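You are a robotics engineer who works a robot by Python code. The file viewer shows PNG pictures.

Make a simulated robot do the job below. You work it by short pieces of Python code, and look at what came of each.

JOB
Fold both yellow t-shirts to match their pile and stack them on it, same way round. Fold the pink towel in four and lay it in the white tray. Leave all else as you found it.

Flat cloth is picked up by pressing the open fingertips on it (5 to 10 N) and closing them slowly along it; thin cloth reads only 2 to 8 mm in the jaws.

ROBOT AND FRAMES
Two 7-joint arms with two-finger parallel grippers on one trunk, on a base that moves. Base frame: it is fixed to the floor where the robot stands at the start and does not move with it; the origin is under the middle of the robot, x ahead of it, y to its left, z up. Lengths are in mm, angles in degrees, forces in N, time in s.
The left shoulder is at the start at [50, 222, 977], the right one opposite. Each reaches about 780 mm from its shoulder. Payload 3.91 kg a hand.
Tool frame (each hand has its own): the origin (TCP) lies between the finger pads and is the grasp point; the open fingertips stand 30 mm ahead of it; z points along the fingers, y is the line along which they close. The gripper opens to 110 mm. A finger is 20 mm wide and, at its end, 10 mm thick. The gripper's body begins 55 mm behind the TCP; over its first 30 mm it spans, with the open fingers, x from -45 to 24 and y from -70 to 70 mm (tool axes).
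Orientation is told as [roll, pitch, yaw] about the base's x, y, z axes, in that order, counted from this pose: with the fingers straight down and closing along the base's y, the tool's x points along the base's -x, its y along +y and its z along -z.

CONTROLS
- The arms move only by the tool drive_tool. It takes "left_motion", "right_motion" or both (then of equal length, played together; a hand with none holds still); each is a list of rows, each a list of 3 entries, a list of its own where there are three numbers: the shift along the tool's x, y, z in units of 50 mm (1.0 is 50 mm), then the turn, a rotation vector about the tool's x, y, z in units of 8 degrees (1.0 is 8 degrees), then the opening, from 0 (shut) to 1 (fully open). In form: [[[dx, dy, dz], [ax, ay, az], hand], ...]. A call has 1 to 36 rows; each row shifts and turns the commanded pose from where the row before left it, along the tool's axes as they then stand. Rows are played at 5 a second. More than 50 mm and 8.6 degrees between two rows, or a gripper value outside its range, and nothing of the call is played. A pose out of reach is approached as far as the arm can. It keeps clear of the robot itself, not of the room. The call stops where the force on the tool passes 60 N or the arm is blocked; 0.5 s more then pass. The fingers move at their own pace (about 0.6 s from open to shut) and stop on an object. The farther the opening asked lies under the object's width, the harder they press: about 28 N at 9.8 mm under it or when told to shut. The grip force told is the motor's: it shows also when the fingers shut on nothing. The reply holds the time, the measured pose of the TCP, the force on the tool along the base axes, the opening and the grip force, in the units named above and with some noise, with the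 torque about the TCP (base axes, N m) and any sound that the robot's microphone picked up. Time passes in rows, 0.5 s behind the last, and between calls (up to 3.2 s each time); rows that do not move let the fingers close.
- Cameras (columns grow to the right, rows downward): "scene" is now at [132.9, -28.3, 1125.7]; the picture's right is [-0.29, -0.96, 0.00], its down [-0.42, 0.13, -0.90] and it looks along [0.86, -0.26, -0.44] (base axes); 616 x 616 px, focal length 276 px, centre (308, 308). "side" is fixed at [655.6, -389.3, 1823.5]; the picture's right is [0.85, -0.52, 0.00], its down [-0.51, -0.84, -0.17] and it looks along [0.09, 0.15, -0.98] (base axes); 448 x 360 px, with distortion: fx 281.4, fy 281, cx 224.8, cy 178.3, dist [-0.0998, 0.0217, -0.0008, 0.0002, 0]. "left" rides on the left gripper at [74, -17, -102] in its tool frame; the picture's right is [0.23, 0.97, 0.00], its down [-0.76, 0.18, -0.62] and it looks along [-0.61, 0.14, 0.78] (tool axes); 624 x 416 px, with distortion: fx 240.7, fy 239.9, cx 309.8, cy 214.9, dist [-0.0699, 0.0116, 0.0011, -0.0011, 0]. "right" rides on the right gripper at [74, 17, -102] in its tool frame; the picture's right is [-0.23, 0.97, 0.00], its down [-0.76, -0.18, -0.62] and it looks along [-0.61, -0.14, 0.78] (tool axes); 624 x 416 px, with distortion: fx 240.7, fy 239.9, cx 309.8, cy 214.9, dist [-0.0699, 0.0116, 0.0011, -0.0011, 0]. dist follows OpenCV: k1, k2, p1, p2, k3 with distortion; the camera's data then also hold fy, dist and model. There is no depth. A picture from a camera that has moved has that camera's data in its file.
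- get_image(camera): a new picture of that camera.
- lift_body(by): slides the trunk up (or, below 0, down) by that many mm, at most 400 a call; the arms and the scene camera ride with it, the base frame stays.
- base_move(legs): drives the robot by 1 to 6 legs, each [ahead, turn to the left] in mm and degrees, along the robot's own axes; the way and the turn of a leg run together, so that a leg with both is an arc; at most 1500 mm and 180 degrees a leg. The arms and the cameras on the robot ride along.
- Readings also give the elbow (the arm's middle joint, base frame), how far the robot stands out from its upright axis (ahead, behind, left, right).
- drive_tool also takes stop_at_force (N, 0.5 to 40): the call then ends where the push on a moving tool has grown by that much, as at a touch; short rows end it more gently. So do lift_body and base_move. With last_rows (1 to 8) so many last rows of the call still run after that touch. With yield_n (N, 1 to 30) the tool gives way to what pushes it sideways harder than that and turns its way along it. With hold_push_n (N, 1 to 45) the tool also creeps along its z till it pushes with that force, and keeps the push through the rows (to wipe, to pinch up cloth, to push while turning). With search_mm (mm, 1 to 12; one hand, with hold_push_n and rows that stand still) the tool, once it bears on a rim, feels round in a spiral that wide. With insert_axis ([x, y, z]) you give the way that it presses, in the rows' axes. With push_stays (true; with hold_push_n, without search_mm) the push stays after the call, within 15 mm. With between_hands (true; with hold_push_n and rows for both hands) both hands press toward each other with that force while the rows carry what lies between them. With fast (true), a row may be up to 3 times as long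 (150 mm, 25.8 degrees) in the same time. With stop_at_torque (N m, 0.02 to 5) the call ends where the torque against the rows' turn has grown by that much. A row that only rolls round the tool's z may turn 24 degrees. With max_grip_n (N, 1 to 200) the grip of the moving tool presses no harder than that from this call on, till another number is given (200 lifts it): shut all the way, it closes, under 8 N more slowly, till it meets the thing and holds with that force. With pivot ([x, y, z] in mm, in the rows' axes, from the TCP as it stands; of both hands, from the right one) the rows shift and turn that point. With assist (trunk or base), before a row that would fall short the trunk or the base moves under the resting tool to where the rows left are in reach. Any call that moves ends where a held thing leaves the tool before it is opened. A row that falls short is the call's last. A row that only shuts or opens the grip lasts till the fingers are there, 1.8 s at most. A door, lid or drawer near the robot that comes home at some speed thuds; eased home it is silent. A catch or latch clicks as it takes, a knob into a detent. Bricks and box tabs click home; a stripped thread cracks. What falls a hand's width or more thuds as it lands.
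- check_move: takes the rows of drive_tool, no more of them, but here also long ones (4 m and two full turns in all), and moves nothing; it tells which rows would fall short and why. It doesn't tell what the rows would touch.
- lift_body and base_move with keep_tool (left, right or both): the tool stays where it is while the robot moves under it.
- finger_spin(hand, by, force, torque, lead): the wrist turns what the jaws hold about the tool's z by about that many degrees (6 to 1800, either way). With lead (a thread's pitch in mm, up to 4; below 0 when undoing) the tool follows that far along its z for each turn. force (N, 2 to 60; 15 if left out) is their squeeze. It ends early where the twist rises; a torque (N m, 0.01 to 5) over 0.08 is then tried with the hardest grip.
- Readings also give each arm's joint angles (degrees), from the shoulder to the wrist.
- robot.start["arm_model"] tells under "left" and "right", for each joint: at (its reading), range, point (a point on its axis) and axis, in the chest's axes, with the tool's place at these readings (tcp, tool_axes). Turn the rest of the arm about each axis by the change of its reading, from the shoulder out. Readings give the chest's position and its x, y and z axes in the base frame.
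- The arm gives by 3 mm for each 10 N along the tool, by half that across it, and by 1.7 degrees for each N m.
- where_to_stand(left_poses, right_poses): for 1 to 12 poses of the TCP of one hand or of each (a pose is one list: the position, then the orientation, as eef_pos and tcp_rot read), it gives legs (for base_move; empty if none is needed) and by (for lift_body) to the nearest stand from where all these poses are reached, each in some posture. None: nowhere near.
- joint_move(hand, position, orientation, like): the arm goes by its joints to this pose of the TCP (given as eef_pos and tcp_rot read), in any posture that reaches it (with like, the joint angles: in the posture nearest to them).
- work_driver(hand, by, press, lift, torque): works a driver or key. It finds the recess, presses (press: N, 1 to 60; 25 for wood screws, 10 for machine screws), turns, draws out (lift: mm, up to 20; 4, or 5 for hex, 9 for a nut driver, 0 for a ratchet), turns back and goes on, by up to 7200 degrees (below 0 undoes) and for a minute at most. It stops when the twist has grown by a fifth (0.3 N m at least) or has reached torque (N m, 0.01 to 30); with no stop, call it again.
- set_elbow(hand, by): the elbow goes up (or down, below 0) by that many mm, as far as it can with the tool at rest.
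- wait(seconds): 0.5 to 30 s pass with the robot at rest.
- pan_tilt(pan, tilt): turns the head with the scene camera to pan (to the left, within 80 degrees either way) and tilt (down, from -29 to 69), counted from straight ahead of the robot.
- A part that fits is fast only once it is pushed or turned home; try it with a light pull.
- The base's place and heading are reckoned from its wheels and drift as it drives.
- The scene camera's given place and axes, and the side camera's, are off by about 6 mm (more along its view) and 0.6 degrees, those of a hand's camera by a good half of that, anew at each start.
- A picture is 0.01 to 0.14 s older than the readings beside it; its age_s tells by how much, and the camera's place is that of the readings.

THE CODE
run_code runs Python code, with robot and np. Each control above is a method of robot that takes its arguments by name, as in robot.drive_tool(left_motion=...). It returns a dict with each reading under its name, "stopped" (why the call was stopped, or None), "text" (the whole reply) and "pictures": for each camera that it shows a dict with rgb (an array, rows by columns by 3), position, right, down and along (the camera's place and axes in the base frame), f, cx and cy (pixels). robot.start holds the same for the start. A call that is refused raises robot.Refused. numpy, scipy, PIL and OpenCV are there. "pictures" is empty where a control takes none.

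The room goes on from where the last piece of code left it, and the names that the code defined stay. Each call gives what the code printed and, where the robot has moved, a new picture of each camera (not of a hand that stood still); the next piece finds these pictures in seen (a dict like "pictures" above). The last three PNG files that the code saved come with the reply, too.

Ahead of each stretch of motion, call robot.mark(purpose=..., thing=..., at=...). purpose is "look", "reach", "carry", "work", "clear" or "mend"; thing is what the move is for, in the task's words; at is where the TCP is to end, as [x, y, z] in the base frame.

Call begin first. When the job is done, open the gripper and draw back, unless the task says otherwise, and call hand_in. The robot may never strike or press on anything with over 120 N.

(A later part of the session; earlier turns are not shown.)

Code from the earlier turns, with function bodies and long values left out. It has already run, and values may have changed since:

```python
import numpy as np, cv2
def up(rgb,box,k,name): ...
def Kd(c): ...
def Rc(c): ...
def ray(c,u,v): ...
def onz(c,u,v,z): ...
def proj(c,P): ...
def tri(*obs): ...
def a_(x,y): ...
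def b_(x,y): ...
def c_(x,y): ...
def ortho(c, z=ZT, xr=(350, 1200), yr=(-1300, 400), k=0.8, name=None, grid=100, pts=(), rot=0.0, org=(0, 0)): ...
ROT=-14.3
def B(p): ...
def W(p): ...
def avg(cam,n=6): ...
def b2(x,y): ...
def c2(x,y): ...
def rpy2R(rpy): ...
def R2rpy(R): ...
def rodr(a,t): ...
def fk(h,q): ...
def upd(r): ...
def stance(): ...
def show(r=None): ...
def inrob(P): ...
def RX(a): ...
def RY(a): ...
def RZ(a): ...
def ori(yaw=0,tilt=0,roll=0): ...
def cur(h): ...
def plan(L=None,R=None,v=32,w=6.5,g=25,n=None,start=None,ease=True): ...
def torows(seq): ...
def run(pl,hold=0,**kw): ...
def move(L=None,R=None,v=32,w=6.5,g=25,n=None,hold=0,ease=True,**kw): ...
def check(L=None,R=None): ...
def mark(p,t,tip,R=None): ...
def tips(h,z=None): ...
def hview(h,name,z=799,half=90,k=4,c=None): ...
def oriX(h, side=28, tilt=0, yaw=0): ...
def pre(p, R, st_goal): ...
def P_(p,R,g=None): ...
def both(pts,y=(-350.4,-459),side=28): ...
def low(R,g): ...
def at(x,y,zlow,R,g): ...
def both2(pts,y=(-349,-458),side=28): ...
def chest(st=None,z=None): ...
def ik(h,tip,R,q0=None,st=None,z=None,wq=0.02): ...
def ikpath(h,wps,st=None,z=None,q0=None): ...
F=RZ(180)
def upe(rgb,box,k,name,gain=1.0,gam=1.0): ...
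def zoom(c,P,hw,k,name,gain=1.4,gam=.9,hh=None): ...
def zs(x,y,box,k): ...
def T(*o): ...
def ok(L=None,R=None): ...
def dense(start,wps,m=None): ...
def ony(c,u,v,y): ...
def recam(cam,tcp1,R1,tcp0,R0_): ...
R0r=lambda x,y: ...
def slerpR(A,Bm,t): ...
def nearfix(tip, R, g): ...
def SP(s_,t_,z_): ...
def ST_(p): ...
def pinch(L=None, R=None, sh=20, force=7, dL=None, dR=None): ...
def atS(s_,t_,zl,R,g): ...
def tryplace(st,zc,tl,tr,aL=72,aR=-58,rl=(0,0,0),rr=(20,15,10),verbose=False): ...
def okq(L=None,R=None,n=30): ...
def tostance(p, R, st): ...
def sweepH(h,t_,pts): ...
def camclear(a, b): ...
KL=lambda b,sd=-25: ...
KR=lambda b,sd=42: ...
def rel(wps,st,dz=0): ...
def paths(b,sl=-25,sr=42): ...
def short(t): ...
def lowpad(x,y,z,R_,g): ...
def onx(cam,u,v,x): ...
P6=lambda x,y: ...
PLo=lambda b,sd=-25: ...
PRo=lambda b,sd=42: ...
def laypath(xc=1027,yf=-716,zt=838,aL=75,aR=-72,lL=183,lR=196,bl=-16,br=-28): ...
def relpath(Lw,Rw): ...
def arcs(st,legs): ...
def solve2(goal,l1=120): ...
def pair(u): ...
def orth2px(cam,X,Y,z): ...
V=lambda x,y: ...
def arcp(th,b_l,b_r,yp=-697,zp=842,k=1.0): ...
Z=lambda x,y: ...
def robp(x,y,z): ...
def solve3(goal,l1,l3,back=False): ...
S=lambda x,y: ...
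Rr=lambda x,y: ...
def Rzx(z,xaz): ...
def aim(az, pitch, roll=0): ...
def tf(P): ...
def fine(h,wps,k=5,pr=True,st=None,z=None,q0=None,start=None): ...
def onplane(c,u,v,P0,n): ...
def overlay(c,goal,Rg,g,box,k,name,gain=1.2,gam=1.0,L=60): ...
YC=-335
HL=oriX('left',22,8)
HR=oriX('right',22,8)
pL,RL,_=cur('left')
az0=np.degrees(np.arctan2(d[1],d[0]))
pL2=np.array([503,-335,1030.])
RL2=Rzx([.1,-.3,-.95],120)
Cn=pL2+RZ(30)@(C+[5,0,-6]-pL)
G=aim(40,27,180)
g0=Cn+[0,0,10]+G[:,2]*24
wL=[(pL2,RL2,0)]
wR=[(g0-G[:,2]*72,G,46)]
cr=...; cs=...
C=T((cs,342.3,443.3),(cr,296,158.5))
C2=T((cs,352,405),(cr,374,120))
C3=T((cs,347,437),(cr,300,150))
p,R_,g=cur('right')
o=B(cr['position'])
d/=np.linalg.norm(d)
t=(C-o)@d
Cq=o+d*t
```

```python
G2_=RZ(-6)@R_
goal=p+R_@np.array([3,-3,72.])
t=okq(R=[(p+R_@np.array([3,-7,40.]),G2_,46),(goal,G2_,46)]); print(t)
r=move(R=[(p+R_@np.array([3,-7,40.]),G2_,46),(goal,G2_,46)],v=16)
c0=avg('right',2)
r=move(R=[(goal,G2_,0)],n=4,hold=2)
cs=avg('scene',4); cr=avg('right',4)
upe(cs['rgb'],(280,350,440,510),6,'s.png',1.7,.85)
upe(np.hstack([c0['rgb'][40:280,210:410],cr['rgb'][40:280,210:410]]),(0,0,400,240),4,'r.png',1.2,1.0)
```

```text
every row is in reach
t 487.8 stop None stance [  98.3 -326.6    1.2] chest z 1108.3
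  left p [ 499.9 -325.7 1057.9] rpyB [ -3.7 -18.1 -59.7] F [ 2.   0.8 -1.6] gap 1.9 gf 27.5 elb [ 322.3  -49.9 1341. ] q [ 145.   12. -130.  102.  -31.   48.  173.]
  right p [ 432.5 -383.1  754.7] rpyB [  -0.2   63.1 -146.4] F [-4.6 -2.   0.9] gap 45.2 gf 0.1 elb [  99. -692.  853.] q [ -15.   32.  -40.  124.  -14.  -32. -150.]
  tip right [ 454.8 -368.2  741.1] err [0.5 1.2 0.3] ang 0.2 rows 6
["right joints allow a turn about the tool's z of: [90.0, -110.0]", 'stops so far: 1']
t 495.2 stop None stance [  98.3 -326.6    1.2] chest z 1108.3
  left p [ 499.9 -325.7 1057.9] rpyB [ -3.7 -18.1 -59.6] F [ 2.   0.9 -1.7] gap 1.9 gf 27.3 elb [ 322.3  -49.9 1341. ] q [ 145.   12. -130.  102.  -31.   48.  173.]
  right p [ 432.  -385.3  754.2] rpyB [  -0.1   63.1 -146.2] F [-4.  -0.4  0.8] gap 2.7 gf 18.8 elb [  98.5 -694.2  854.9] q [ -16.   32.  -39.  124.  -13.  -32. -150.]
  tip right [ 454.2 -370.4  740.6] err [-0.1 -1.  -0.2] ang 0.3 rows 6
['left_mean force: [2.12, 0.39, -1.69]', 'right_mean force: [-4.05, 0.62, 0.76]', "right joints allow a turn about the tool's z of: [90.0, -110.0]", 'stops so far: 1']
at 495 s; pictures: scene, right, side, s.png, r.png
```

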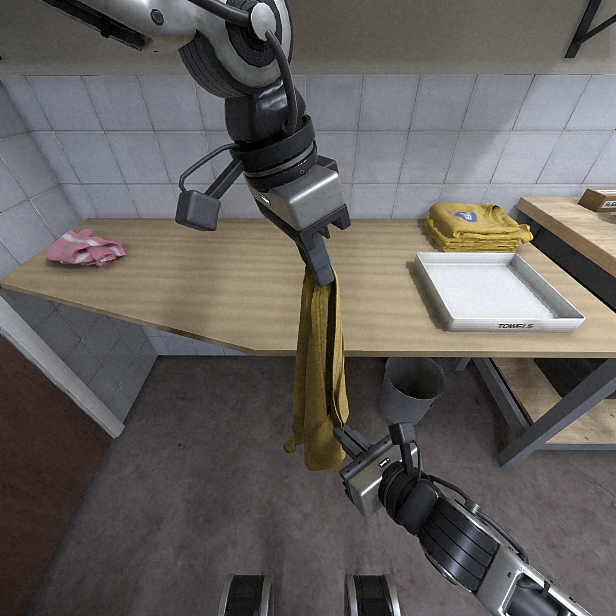

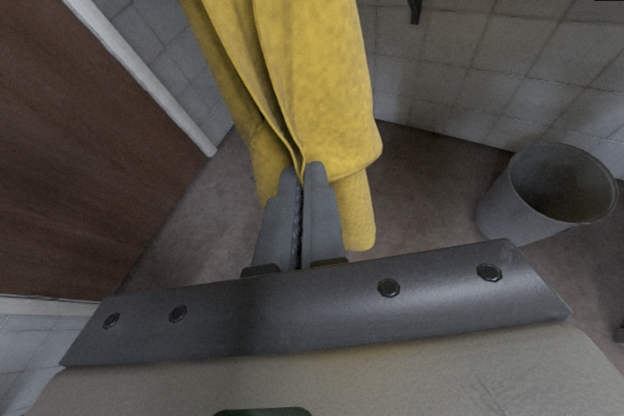

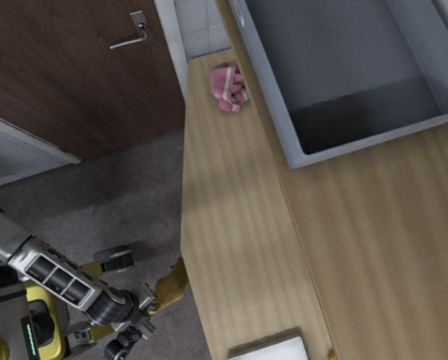

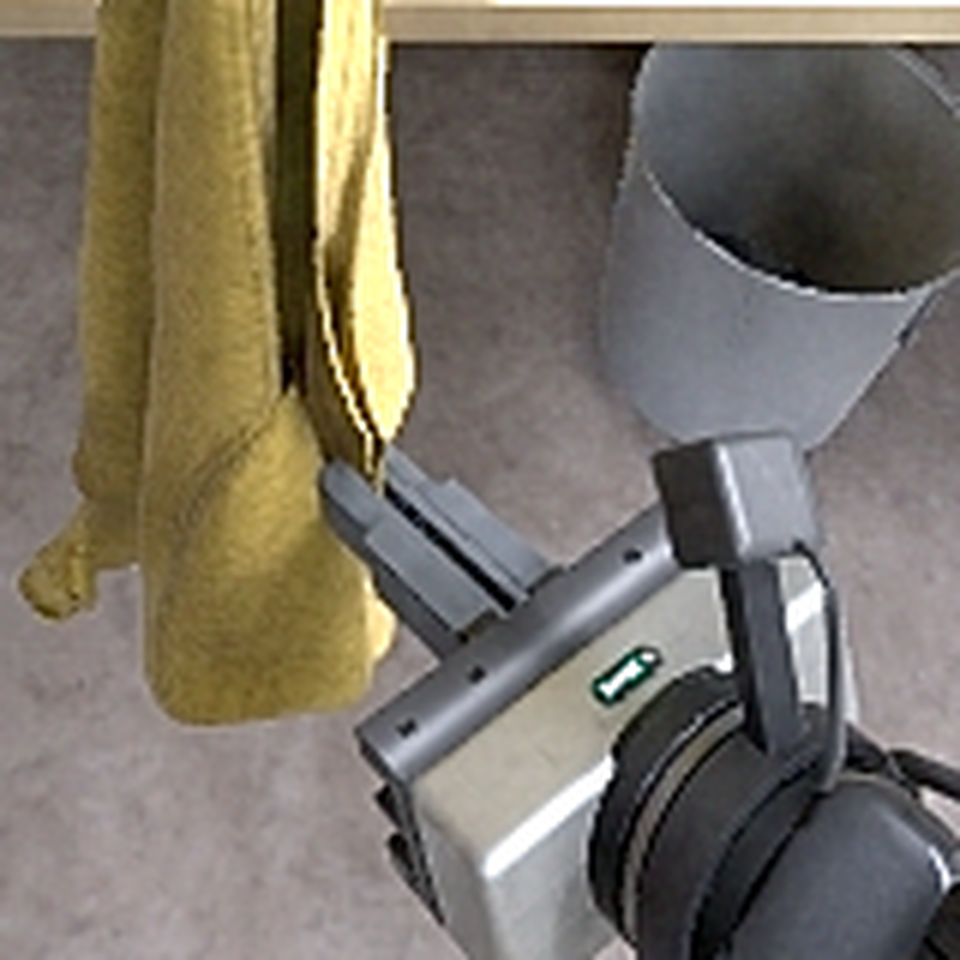

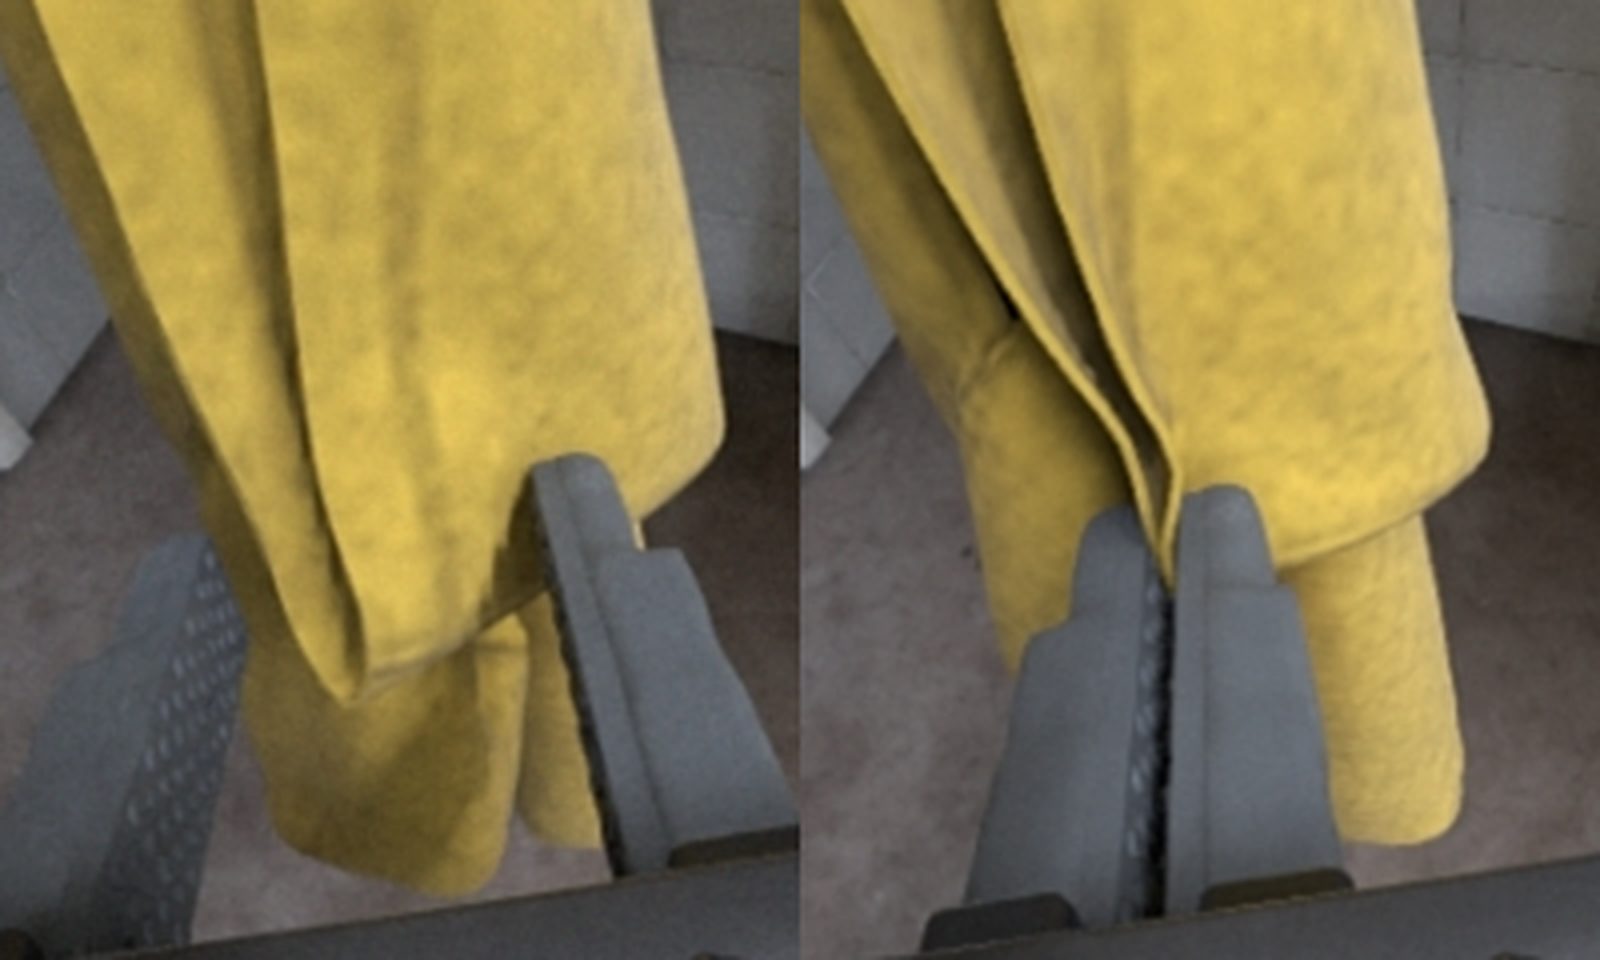

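```python
wL=[([497,-310,1060],Rzx([.1,-.3,-.95],55),0),([490,-230,1110],Rzx([.12,-.33,-.93],-20),0),([488,YC+160,1135],HL,0)]
wR=[([470,-445,800],aim(70,34,180),0),([484,-490,960],aim(84,52,180),0),([488,YC-160,1135],HR,0)]
for a,b in zip(wL,wR): print(camclear(a,b),round(np.linalg.norm(np.array(a[0])-b[0])))
fine('left',wL); fine('right',wR); t=okq(L=wL,R=wR,n=36); print(t)
if t.startswith('every'):
    mark('work','yellow t-shirt',wR[-1][0],HR)
    r=move(L=wL,R=wR,v=24,w=7.5)
    r=robot.wait(seconds=1.5); upd(r)
    cs=avg('scene',4)
    upe(cs['rgb'],(60,60,560,560),2,'s.png',1.6,.85)
```

```text
205.3 294
204.5 300
230.5 320
[ 497 -310 1060] q [ 139.   24. -118.  103.  -45.   60.  119.] err 0.0 0.0 elb [ 333.    4. 1312.] wr [ 475. -244. 1269.]
[ 490 -230 1110] q [ 133.   42. -103.  106.  -52.   77.   40.] err 0.0 0.0 elb [ 314.   85. 1265.] wr [ 463. -157. 1316.]
[ 488 -175 1135] q [126.  52. -91. 104. -54.  88. -34.] err 0.0 0.0 elb [ 300.  121. 1227.] wr [ 460.  -93. 1337.]
[ 470 -445  800] q [  99.   63. -144.  121.   39.    7. -155.] err 0.0 0.0 elb [ 304. -805. 1115.] wr [ 408. -616.  923.]
[ 484 -490  960] q [ 139.   65. -142.  120.  -46.   49.  -54.] err 0.0 0.0 elb [ 259. -811. 1200.] wr [ 470. -625. 1133.]
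[ 488 -495 1135] q [ 158.   50. -131.  106.  -38.   76.  -48.] err 0.0 0.0 elb [ 245. -765. 1291.] wr [ 460. -577. 1337.]
every row is in reach
t 502.2 stop None stance [  98.4 -326.6    1.2] chest z 1108.7
  left p [ 485.2 -164.  1162.6] rpyB [-8.3 21.8 86.7] F [ 1.3 -2.7 -1.1] gap 1.9 gf 27.1 elb [ 304.6  121.  1222. ] q [124.  51. -88. 104. -55.  89. -33.]
  right p [ 485.1 -505.5 1162.9] rpyB [  8.6  21.7 -87.1] F [ 0.4  0.6 -1.5] gap 2.7 gf 18.0 elb [ 277.2 -779.7 1246. ] q [ 140.   56. -108.  106.  -49.   84.  -39.]
  tip left [ 488.9 -175.3 1135. ] err [ 0.9 -0.3  0. ] ang 0.4 rows 30
  tip right [ 489.  -494.4 1135.3] err [1.  0.6 0.3] ang 0.3 rows 30
["left joints allow a turn about the tool's z of: [140.0, -230.0]", "right joints allow a turn about the tool's z of: [230.0, -140.0]", 'stops so far: 1']
at 504 s; pictures: scene, right, left, side, s.png
```

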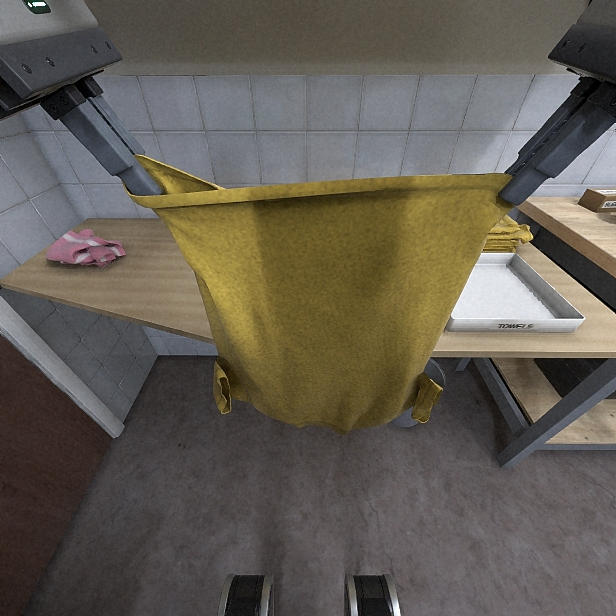

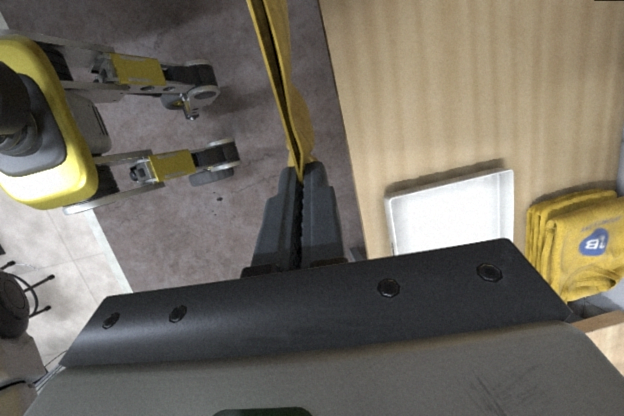

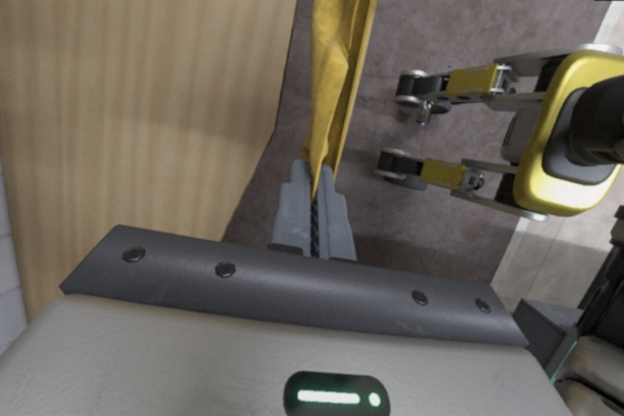

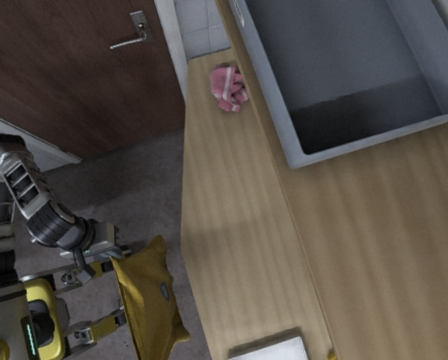

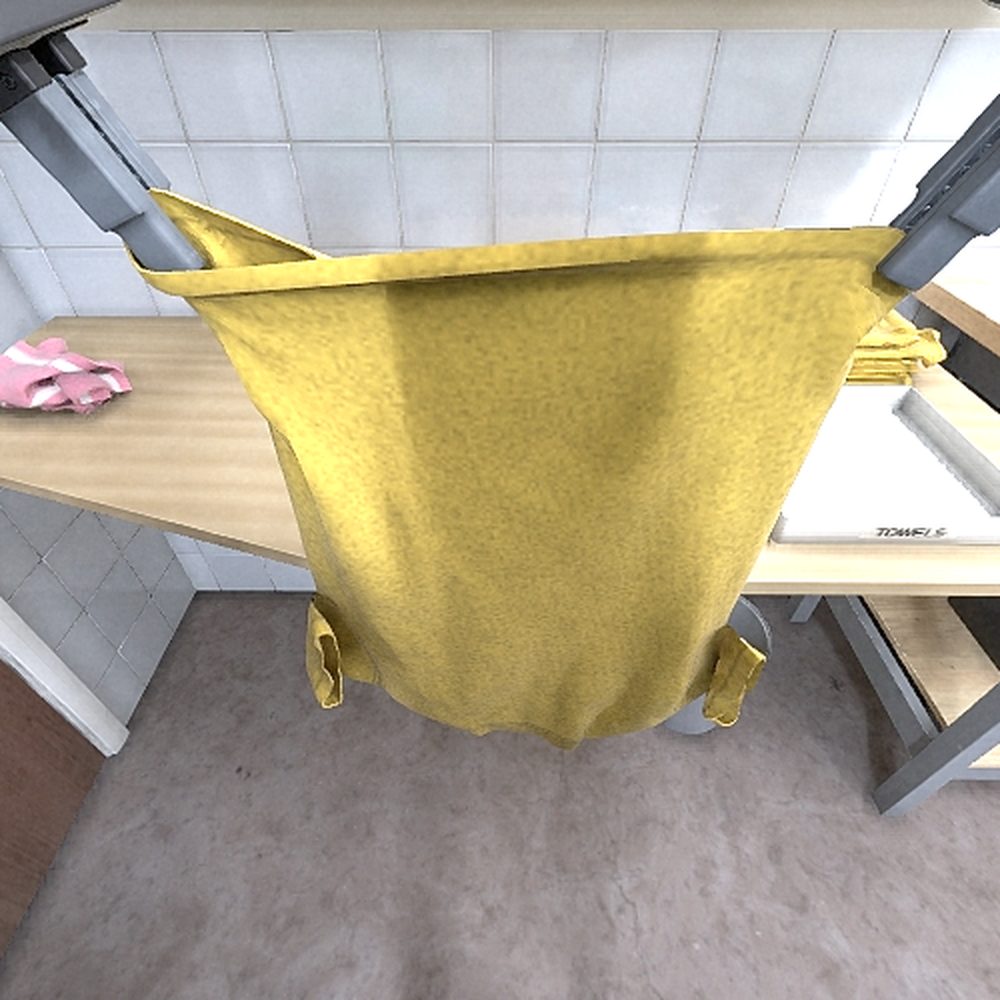

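```python
DL=oriX('left',18,22); DR=oriX('right',18,22)
def pair(x,z,hw,RL_,RR_,g=0,yc=None):
    yc=YC if yc is None else yc
    return ([x,yc+hw,z],RL_,g),([x,yc-hw,z],RR_,g)
YC=-336
ws=[pair(560,990,159,slerpR(HL,DL,.5),slerpR(HR,DR,.5)),pair(645,865,159,DL,DR),pair(735,830,159,DL,DR)]
wL=[w[0] for w in ws]; wR=[w[1] for w in ws]
t=okq(L=wL,R=wR); print(t)
mark('work','yellow t-shirt',[1000,YC-159,826],DR)
r=move(L=wL,R=wR,v=32)
r=robot.base_move(legs=[[250,0]]); upd(r); show(r)
cs=avg('scene',4)
upe(cs['rgb'],(60,120,560,560),2,'s.png',1.3,.9)
ortho(cs,z=802,xr=(450,1200),yr=(-750,50),k=1.2,name='o.png',rot=ROT)
print(cur('left')[0],cur('right')[0])
```

```text
every row is in reach
t 506.9 stop None stance [  98.3 -326.6    1.2] chest z 1108.4
  left p [ 724.5 -169.1  857.4] rpyB [-23.   17.   82.9] F [-0.9 -1.4 -0.4] gap 1.9 gf 27.3 elb [ 410.    27.1 1087. ] q [  86.   28. -101.   62.  -82.   49.  -63.]
  right p [ 723.5 -502.9  856.5] rpyB [ 22.8  16.8 -83. ] F [-2.7  0.5 -1.9] gap 2.9 gf 18.6 elb [ 413.5 -687.1 1117. ] q [  94.   33. -115.   66.  -70.   43.  -66.]
  tip left [ 735.1 -178.5  831. ] err [ 0.1 -1.5  1. ] ang 0.4 rows 14
  tip right [ 734.1 -493.5  830. ] err [-0.9  1.5  0. ] ang 0.3 rows 14
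["left joints allow a turn about the tool's z of: [110.0, -240.0]", "right joints allow a turn about the tool's z of: [250.0, -100.0]", 'stops so far: 1']
t 509.0 stop None stance [ 340.7 -318.4    1.2] chest z 1108.3
  left p [ 970.7 -159.9  857.7] rpyB [-23.1  17.   83.2] F [ 0.1 -1.  -0.6] gap 1.9 gf 27.2 elb [ 655.7   35.  1088. ] q [  86.   28. -101.   62.  -82.   49.  -63.]
  right p [ 970.1 -494.   856.3] rpyB [ 22.9  16.7 -82.9] F [ 0.3 -0.  -0.9] gap 2.7 gf 18.7 elb [ 660.2 -679.  1118. ] q [  94.   33. -116.   66.  -70.   43.  -66.]
[ 981.4 -169.3  831.3] [ 980.7 -484.7  829.8]
at 509 s; pictures: scene, right, left, side, s.png, o.png
```

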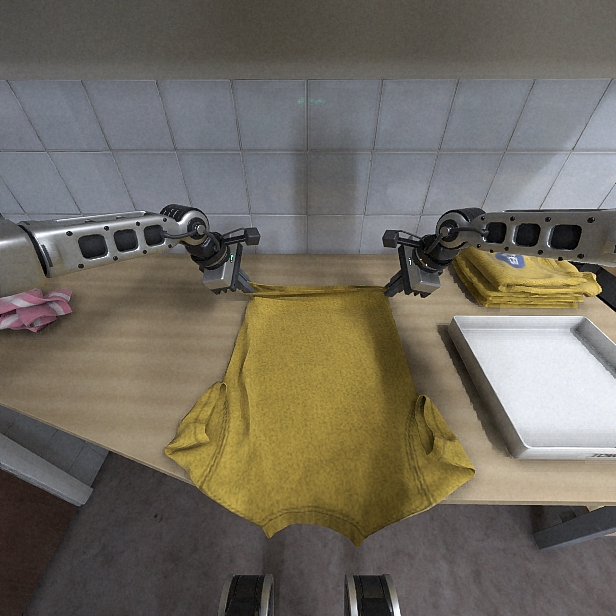

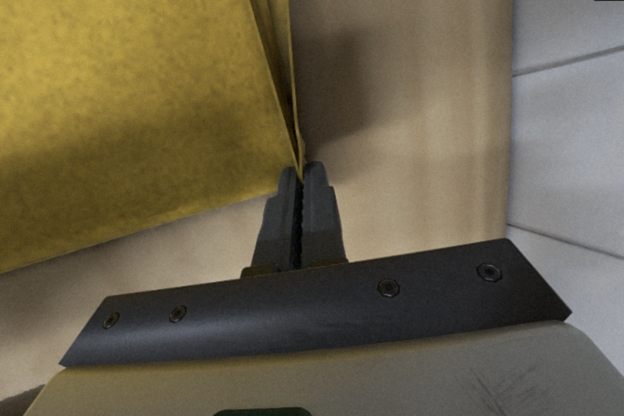

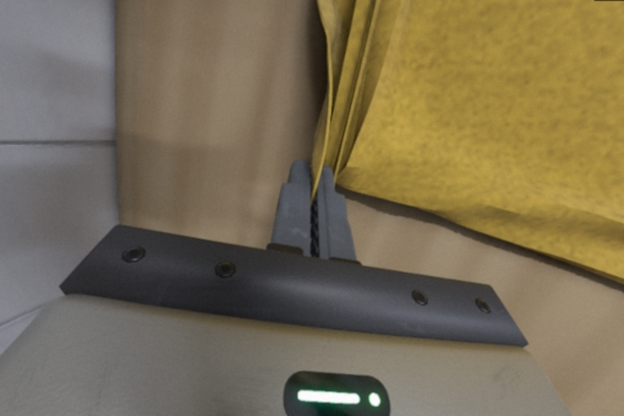

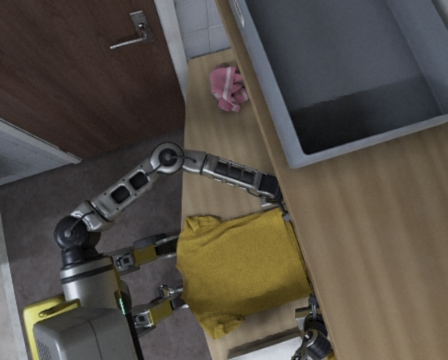

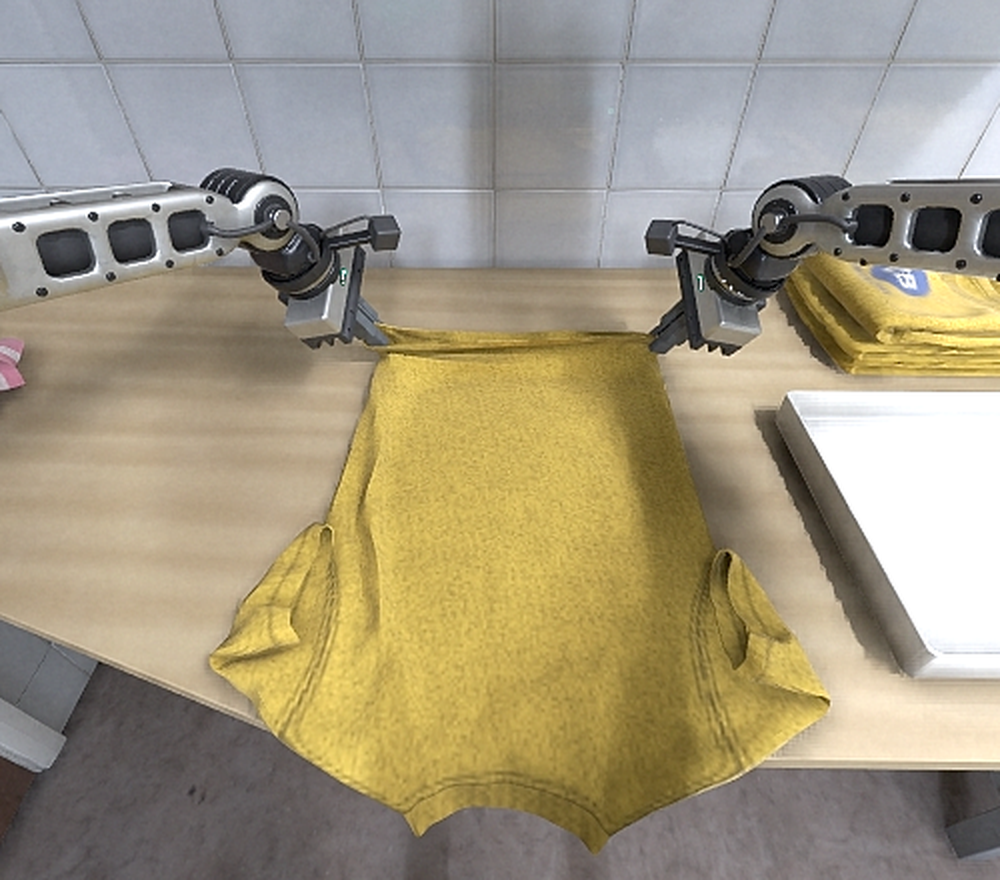

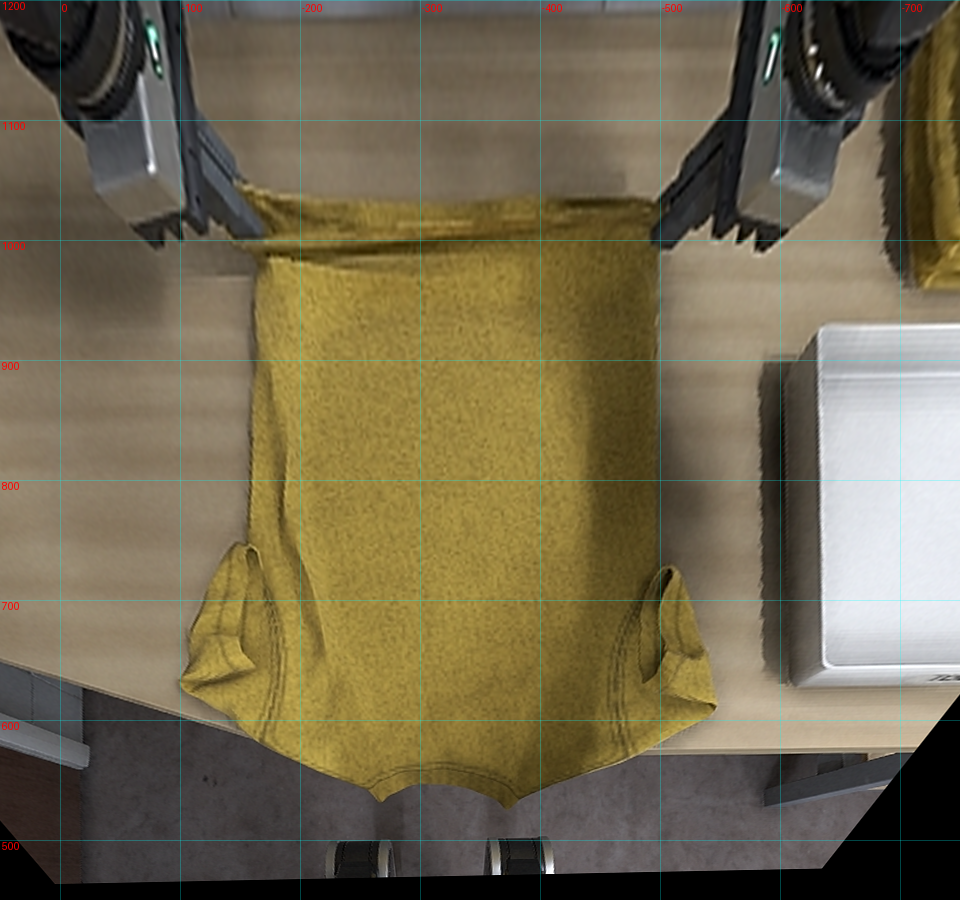

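```python
yl,yr=-168,-486
def hp(x,zl,tl,g,sd=18,dy=0): return at(x,yl+dy,zl,oriX('left',sd,tl),g),at(x,yr-dy,zl,oriX('right',sd,tl),g)
ws=[hp(1000,810,28,0)]
ws2=[hp(1008,809,30,22),hp(1035,809,34,24,dy=2),hp(1058,815,36,24,dy=4),hp(1050,880,30,36,dy=10)]
wL=[w[0] for w in ws+ws2]; wR=[w[1] for w in ws+ws2]
t=okq(L=wL,R=wR); print(t)
if t.startswith('every'):
    r=move(L=wL[:1],R=wR[:1],v=14)
    mark('clear','yellow t-shirt',wR[-1][0],wR[-1][1])
    r=move(L=wL[1:],R=wR[1:],v=14,g=10)
    cs=avg('scene',4)
    ortho(cs,z=802,xr=(450,1200),yr=(-750,50),k=1.4,name='o.png',rot=ROT)
```

```text
every row is in reach
t 510.6 stop None stance [ 344.5 -316.9    1.3] chest z 1108.4
  left p [ 986.5 -158.8  842.3] rpyB [-29.2  16.1  81.3] F [ 1.7 -1.2 -0.7] gap 1.9 gf 27.4 elb [ 656.2   33.1 1076. ] q [  84.   28. -102.   61.  -86.   42.  -63.]
  right p [ 987.6 -495.1  842.2] rpyB [ 29.   15.7 -81.1] F [-1.7  0.4  1.7] gap 2.7 gf 18.2 elb [ 663.5 -676.1 1106. ] q [  91.   32. -116.   64.  -74.   36.  -66.]
  tip left [ 999.8 -168.2  817.1] err [-0.2 -0.2 -0.3] ang 0.3 rows 3
  tip right [1000.9 -485.8  816.9] err [ 0.9  0.2 -0.5] ang 0.4 rows 3
["left joints allow a turn about the tool's z of: [100.0, -240.0]", "right joints allow a turn about the tool's z of: [250.0, -100.0]", 'stops so far: 1']
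t 513.5 stop None stance [ 344.5 -316.9    1.3] chest z 1108.3
  left p [1036.2 -148.6  921.8] rpyB [-31.4  15.3  80.6] F [ 1.2 -0.3 -1.7] gap 35.1 gf 0.1 elb [ 671.1   -1.3 1100. ] q [ 89.  21. -95.  44. -79.  52. -76.]
  right p [1035.2 -506.1  922.1] rpyB [ 31.6  15.6 -80.9] F [-0.3 -1.7 -1.6] gap 34.8 gf 0.0 elb [ 672.7 -655.2 1122. ] q [  94.   28. -108.   50.  -69.   46.  -76.]
  tip left [1050.5 -157.8  897.1] err [0.5 0.2 0.4] ang 0.3 rows 12
  tip right [1049.6 -496.8  897.5] err [-0.4 -0.8  0.8] ang 0.4 rows 12
["left joints allow a turn about the tool's z of: [90.0, -250.0]", "right joints allow a turn about the tool's z of: [260.0, -90.0]", 'stops so far: 1']
at 514 s; pictures: scene, right, left, side, o.png
```

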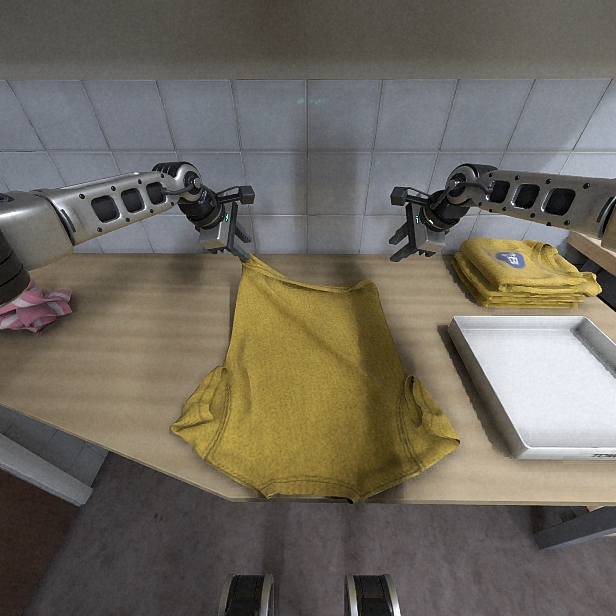

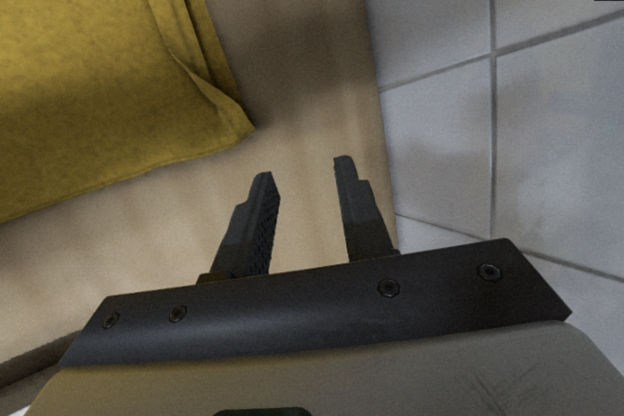

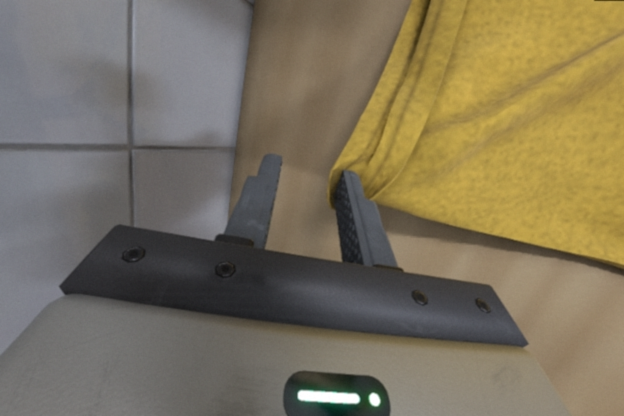

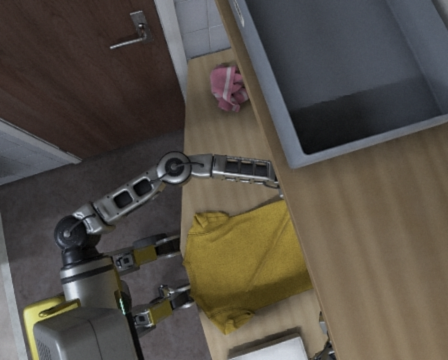

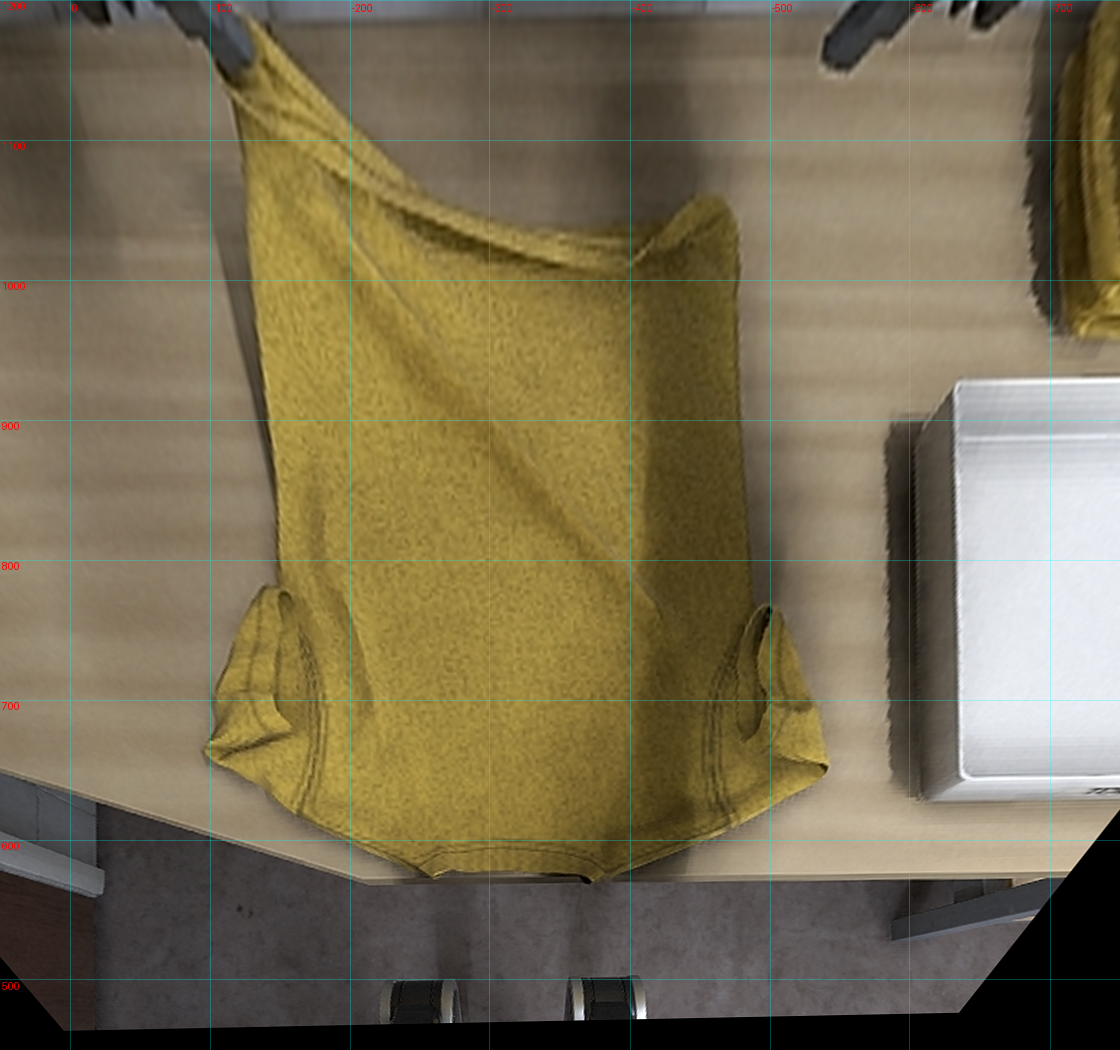

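```python
wL=[at(1058,-152,812,oriX('left',16,30),30),at(1054,-178,812,oriX('left',12,28),30),at(1040,-184,850,oriX('left',12,26),30),at(1025,-180,890,oriX('left',12,24),34)]
t=okq(L=wL); print(t)
mark('clear','yellow t-shirt',wL[-1][0],wL[-1][1])
r=move(L=wL,v=16)
cs=avg('scene',4)
ortho(cs,z=803,xr=(500,1150),yr=(-650,0),k=1.7,name='o.png',rot=ROT,grid=50)
```

```text
every row is in reach
t 517.4 stop None stance [ 344.5 -316.9    1.3] chest z 1108.3
  left p [1012.6 -174.9  930.2] rpyB [-24.4  10.9  85.3] F [ 2.3  0.4 -0.3] gap 33.8 gf 0.0 elb [ 675.5  -14.6 1119. ] q [ 93.  18. -99.  49. -83.  59. -63.]
  right p [1035.2 -506.   921.9] rpyB [ 31.6  15.7 -80.9] F [-0.6 -1.8 -1.8] gap 34.8 gf 0.1 elb [ 672.4 -654.2 1122. ] q [  94.   28. -108.   50.  -69.   46.  -76.]
  tip left [1024.5 -181.1  903.4] err [-0.5 -1.1  0.5] ang 0.2 rows 13
["left joints allow a turn about the tool's z of: [100.0, -240.0]", 'stops so far: 1']
at 517 s; pictures: scene, left, side, o.png
```

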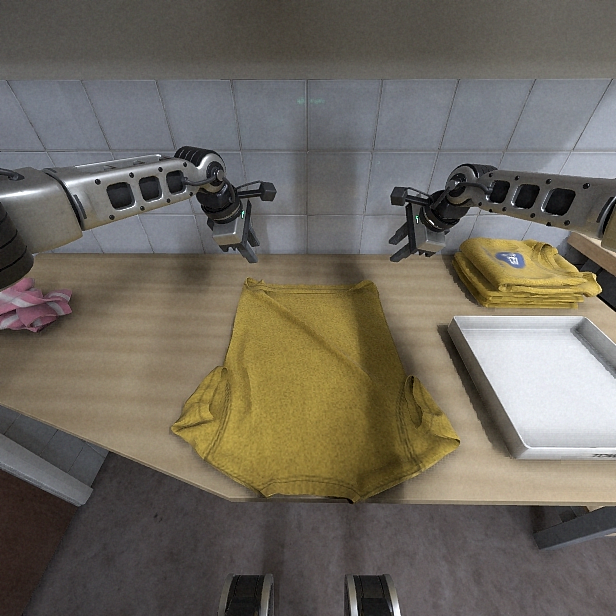

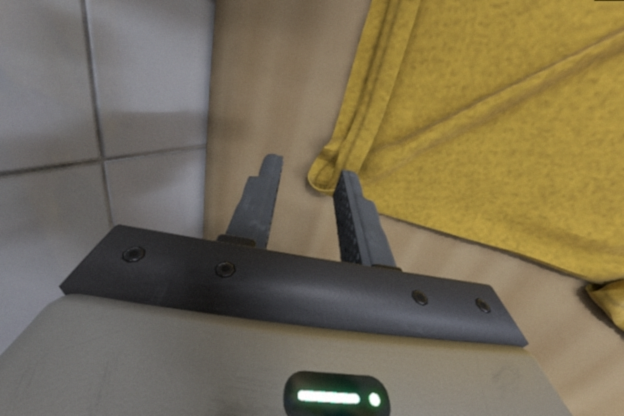

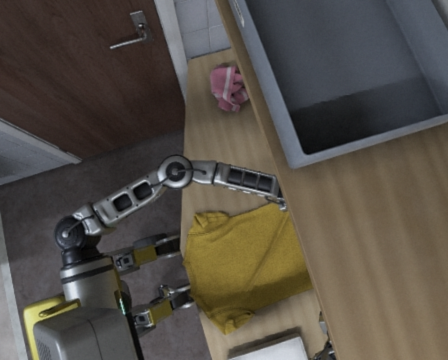

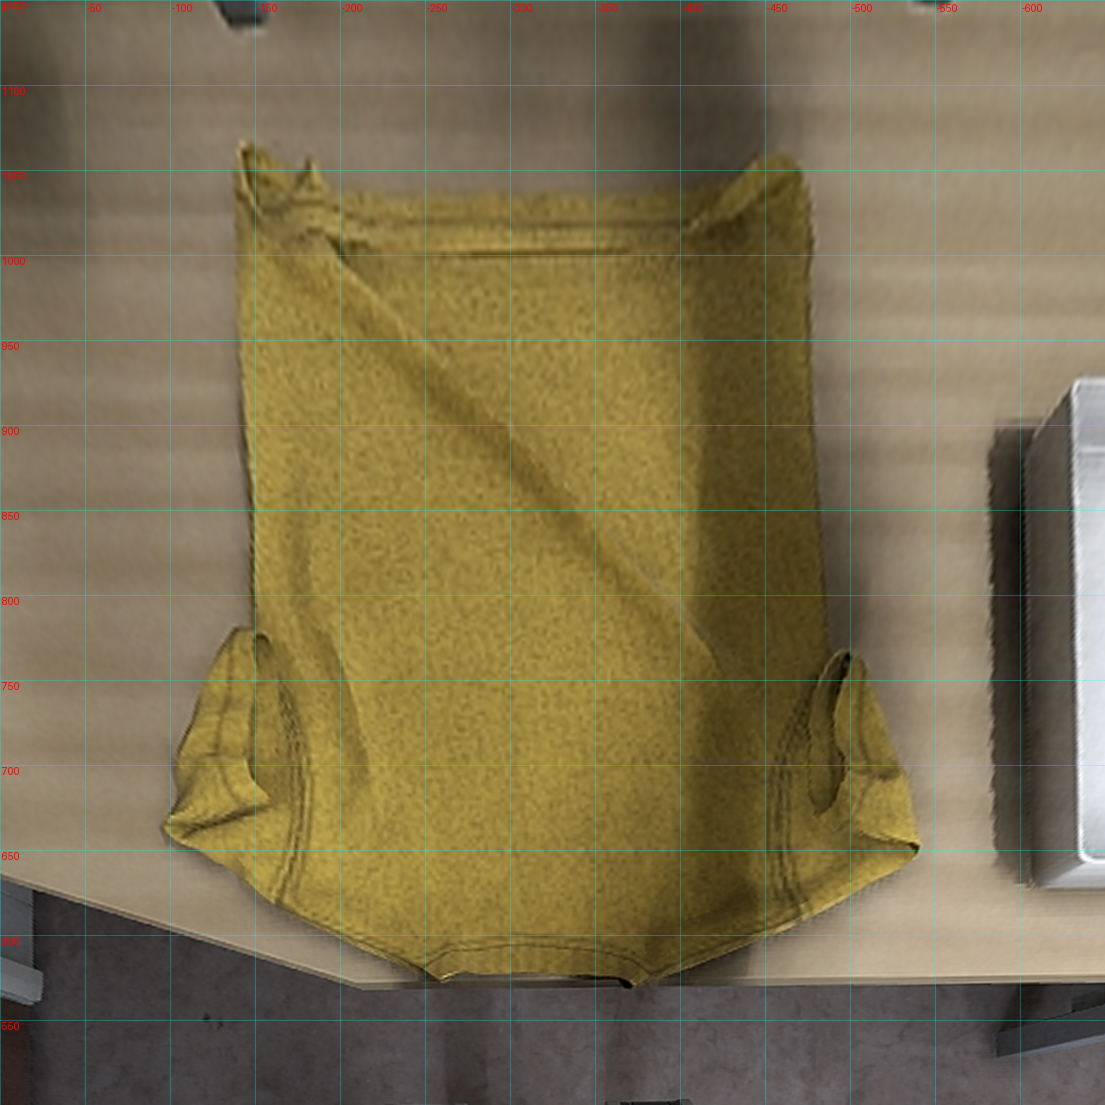

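```python
O=np.array([572.,-320.]); TH=1.5
for p_ in ((572,-259),(572,-374),(1030,-139),(1030,-476),(800,-150),(800,-486),(700,-104),(700,-530),(662,-97),(650,-540),(612,-163),(610,-468)): print(p_,np.round(ST_(p_),1))
```

```text
(572, -259) [ 1.6 61. ]
(572, -374) [ -1.4 -54. ]
(1030, -139) [462.6 168.9]
(1030, -476) [ 453.8 -167.9]
(800, -150) [232.4 164. ]
(800, -486) [ 223.6 -171.9]
(700, -104) [133.6 212.6]
(700, -530) [ 122.5 -213.3]
(662, -97) [ 95.8 220.6]
(650, -540) [  72.2 -222. ]
(612, -163) [ 44.1 155.9]
(610, -468) [  34.1 -148.9]
at 517 s; pictures: none, as the robot has not moved
```

```python
stR=arcs(stance(),[[48,-20]])[-1]; print(stR)
RLf=ori(TH,24); RRn=ori(TH,0)@F
sL,sR=440,115
eL,eR=-168,-210
preL=atS(sL,eL+14,880,RLf,40); preR=atS(sR,eR+14,880,RRn,40)
gL=atS(sL,eL+14,800,RLf,40); gR=atS(sR,eR+14,800,RRn,40)
endL=atS(sL,-72,812,RLf,0); endR=atS(sR,-30,820,RRn,0)
swL=atS(sL,-20,812,RLf,26); swR=atS(sR,25,820,RRn,26)
q=fine('left',[preL,gL,endL,swL],st=stR,start=preL[:2],k=3)
q=fine('right',[preR,gR,endR,swR],st=stR,start=preR[:2],k=3)
aL=rel([preL],stR); aR=rel([preR],stR); print(aL[0][0],aR[0][0])
for a,b in ((preL,preR),(endL,endR),(swL,swR)): print(camclear(a,b))
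pl,Rl,_=cur('left'); pr,Rr,_=cur('right')
for u in np.linspace(0,1,6): print(camclear((pl+(aL[0][0]-pl)*u,slerpR(Rl,aL[0][1],u)),(pr+(aR[0][0]-pr)*u,slerpR(Rr,aR[0][1],u))))
print(short(okq(L=rel([preL,gL,endL,swL],stR),R=rel([preR,gR,endR,swR],stR),n=36)))
```

```text
[ 391.7 -324.2  -18.7]
[1016. -462.  884.] q [  98.    6. -112.   57.  -95.   69. -106.] err 0.0 0.0 elb [ 794. -215. 1143.] wr [ 926. -465. 1085.]
[1016. -462.  804.] q [  90.    3. -115.   52.  -99.   62. -104.] err 0.0 0.0 elb [ 792. -227. 1098.] wr [ 926. -465. 1005.]
[1014. -380.  816.] q [  95.   20. -118.   73. -103.   61.  -99.] err 0.0 0.0 elb [ 808. -142. 1126.] wr [ 924. -383. 1017.]
[1012. -328.  816.] q [  98.   29. -120.   82. -105.   59.  -98.] err 0.0 0.0 elb [ 805.  -95. 1134.] wr [ 923. -331. 1017.]
[ 692. -513.  880.] q [ 140.    5. -146.  120.  -46.   36.   44.] err 0.0 0.0 elb [ 556. -631. 1325.] wr [ 692. -513. 1100.]
[ 692. -513.  800.] q [ 123.    6. -146.  117.  -71.   33.   63.] err 0.0 0.0 elb [ 605. -651. 1258.] wr [ 692. -513. 1020.]
[ 688. -347.  820.] q [ 123.  -16. -128.  106.  -60.   41.   76.] err 0.0 0.0 elb [ 630. -536. 1250.] wr [ 688. -347. 1040.]
[ 686. -292.  820.] q [ 118.  -22. -122.   98.  -62.   48.   81.] err 0.0 0.0 elb [ 639. -508. 1225.] wr [ 686. -292. 1040.]
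[ 978.3 -233.4  884.1] [ 691.3 -391.6  880. ]
79.3
82.3
83.3
186.5
132.0
93.5
72.4
68.3
79.3
every row is in reach
at 517 s; pictures: scene, side
```

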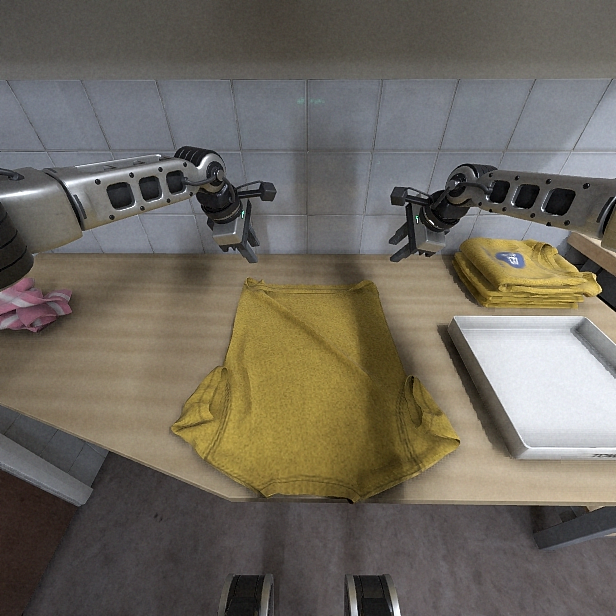

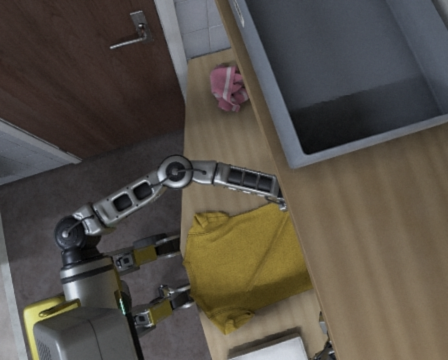

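```python
legs=[[44,-17.5]]
stR=arcs(stance(),legs)[-1]
aL=rel([preL],stR); aR=rel([preR],stR)
mark('reach','yellow t-shirt right edge',preR[0],RRn)
r=move(L=aL,R=aR,v=30,w=7)
r=robot.base_move(legs=legs); upd(r); show(r)
cs=avg('scene',4)
ortho(cs,z=803,xr=(500,1150),yr=(-650,0),k=1.5,name='o.png',rot=ROT,grid=50)
cl=hview('left','l.png',z=803,half=100,k=4); cr=hview('right','r.png',z=808,half=100,k=4)
```

```text
t 520.8 stop None stance [ 344.5 -316.9    1.3] chest z 1108.0
  left p [ 973.6 -266.2  910.9] rpyB [  0.1 -24.2  18.8] F [0.8 2.4 0.3] gap 39.9 gf 0.0 elb [ 685.9 -103.8 1132. ] q [  96.    1. -110.   50.  -96.   70. -110.]
  right p [ 691.6 -406.8  910.6] rpyB [   0.1   -0.1 -161. ] F [ 3.6 -3.4  0.7] gap 40.7 gf 0.1 elb [ 641.4 -658.  1233. ] q [ 120.   28. -124.  121.  -75.   62.   64.]
  tip left [ 985.2 -262.2  883.5] err [-0.2 -0.7 -0.5] ang 0.3 rows 14
  tip right [ 691.6 -406.8  880.6] err [-0.2  0.1  0.6] ang 0.1 rows 14
["left joints allow a turn about the tool's z of: [60.0, -280.0]", "right joints allow a turn about the tool's z of: [120.0, -240.0]", 'stops so far: 1']
t 522.4 stop None stance [ 380.5 -320.1  -15.2] chest z 1108.0
  left p [1003.1 -456.7  911.1] rpyB [ -0.  -24.1   2. ] F [ 0.9  0.2 -0.4] gap 39.9 gf 0.0 elb [ 774.  -218.6 1132. ] q [  96.    1. -110.   50.  -95.   70. -110.]
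  right p [ 692.3 -510.1  910.6] rpyB [   0.1   -0.1 -177.9] F [ 2.2 -2.9  0.7] gap 40.7 gf 0.0 elb [ 571.4 -735.7 1233. ] q [ 120.   28. -124.  121.  -75.   62.   64.]
at 522 s; pictures: scene, right, left, side, o.png, l.png, r.png
```

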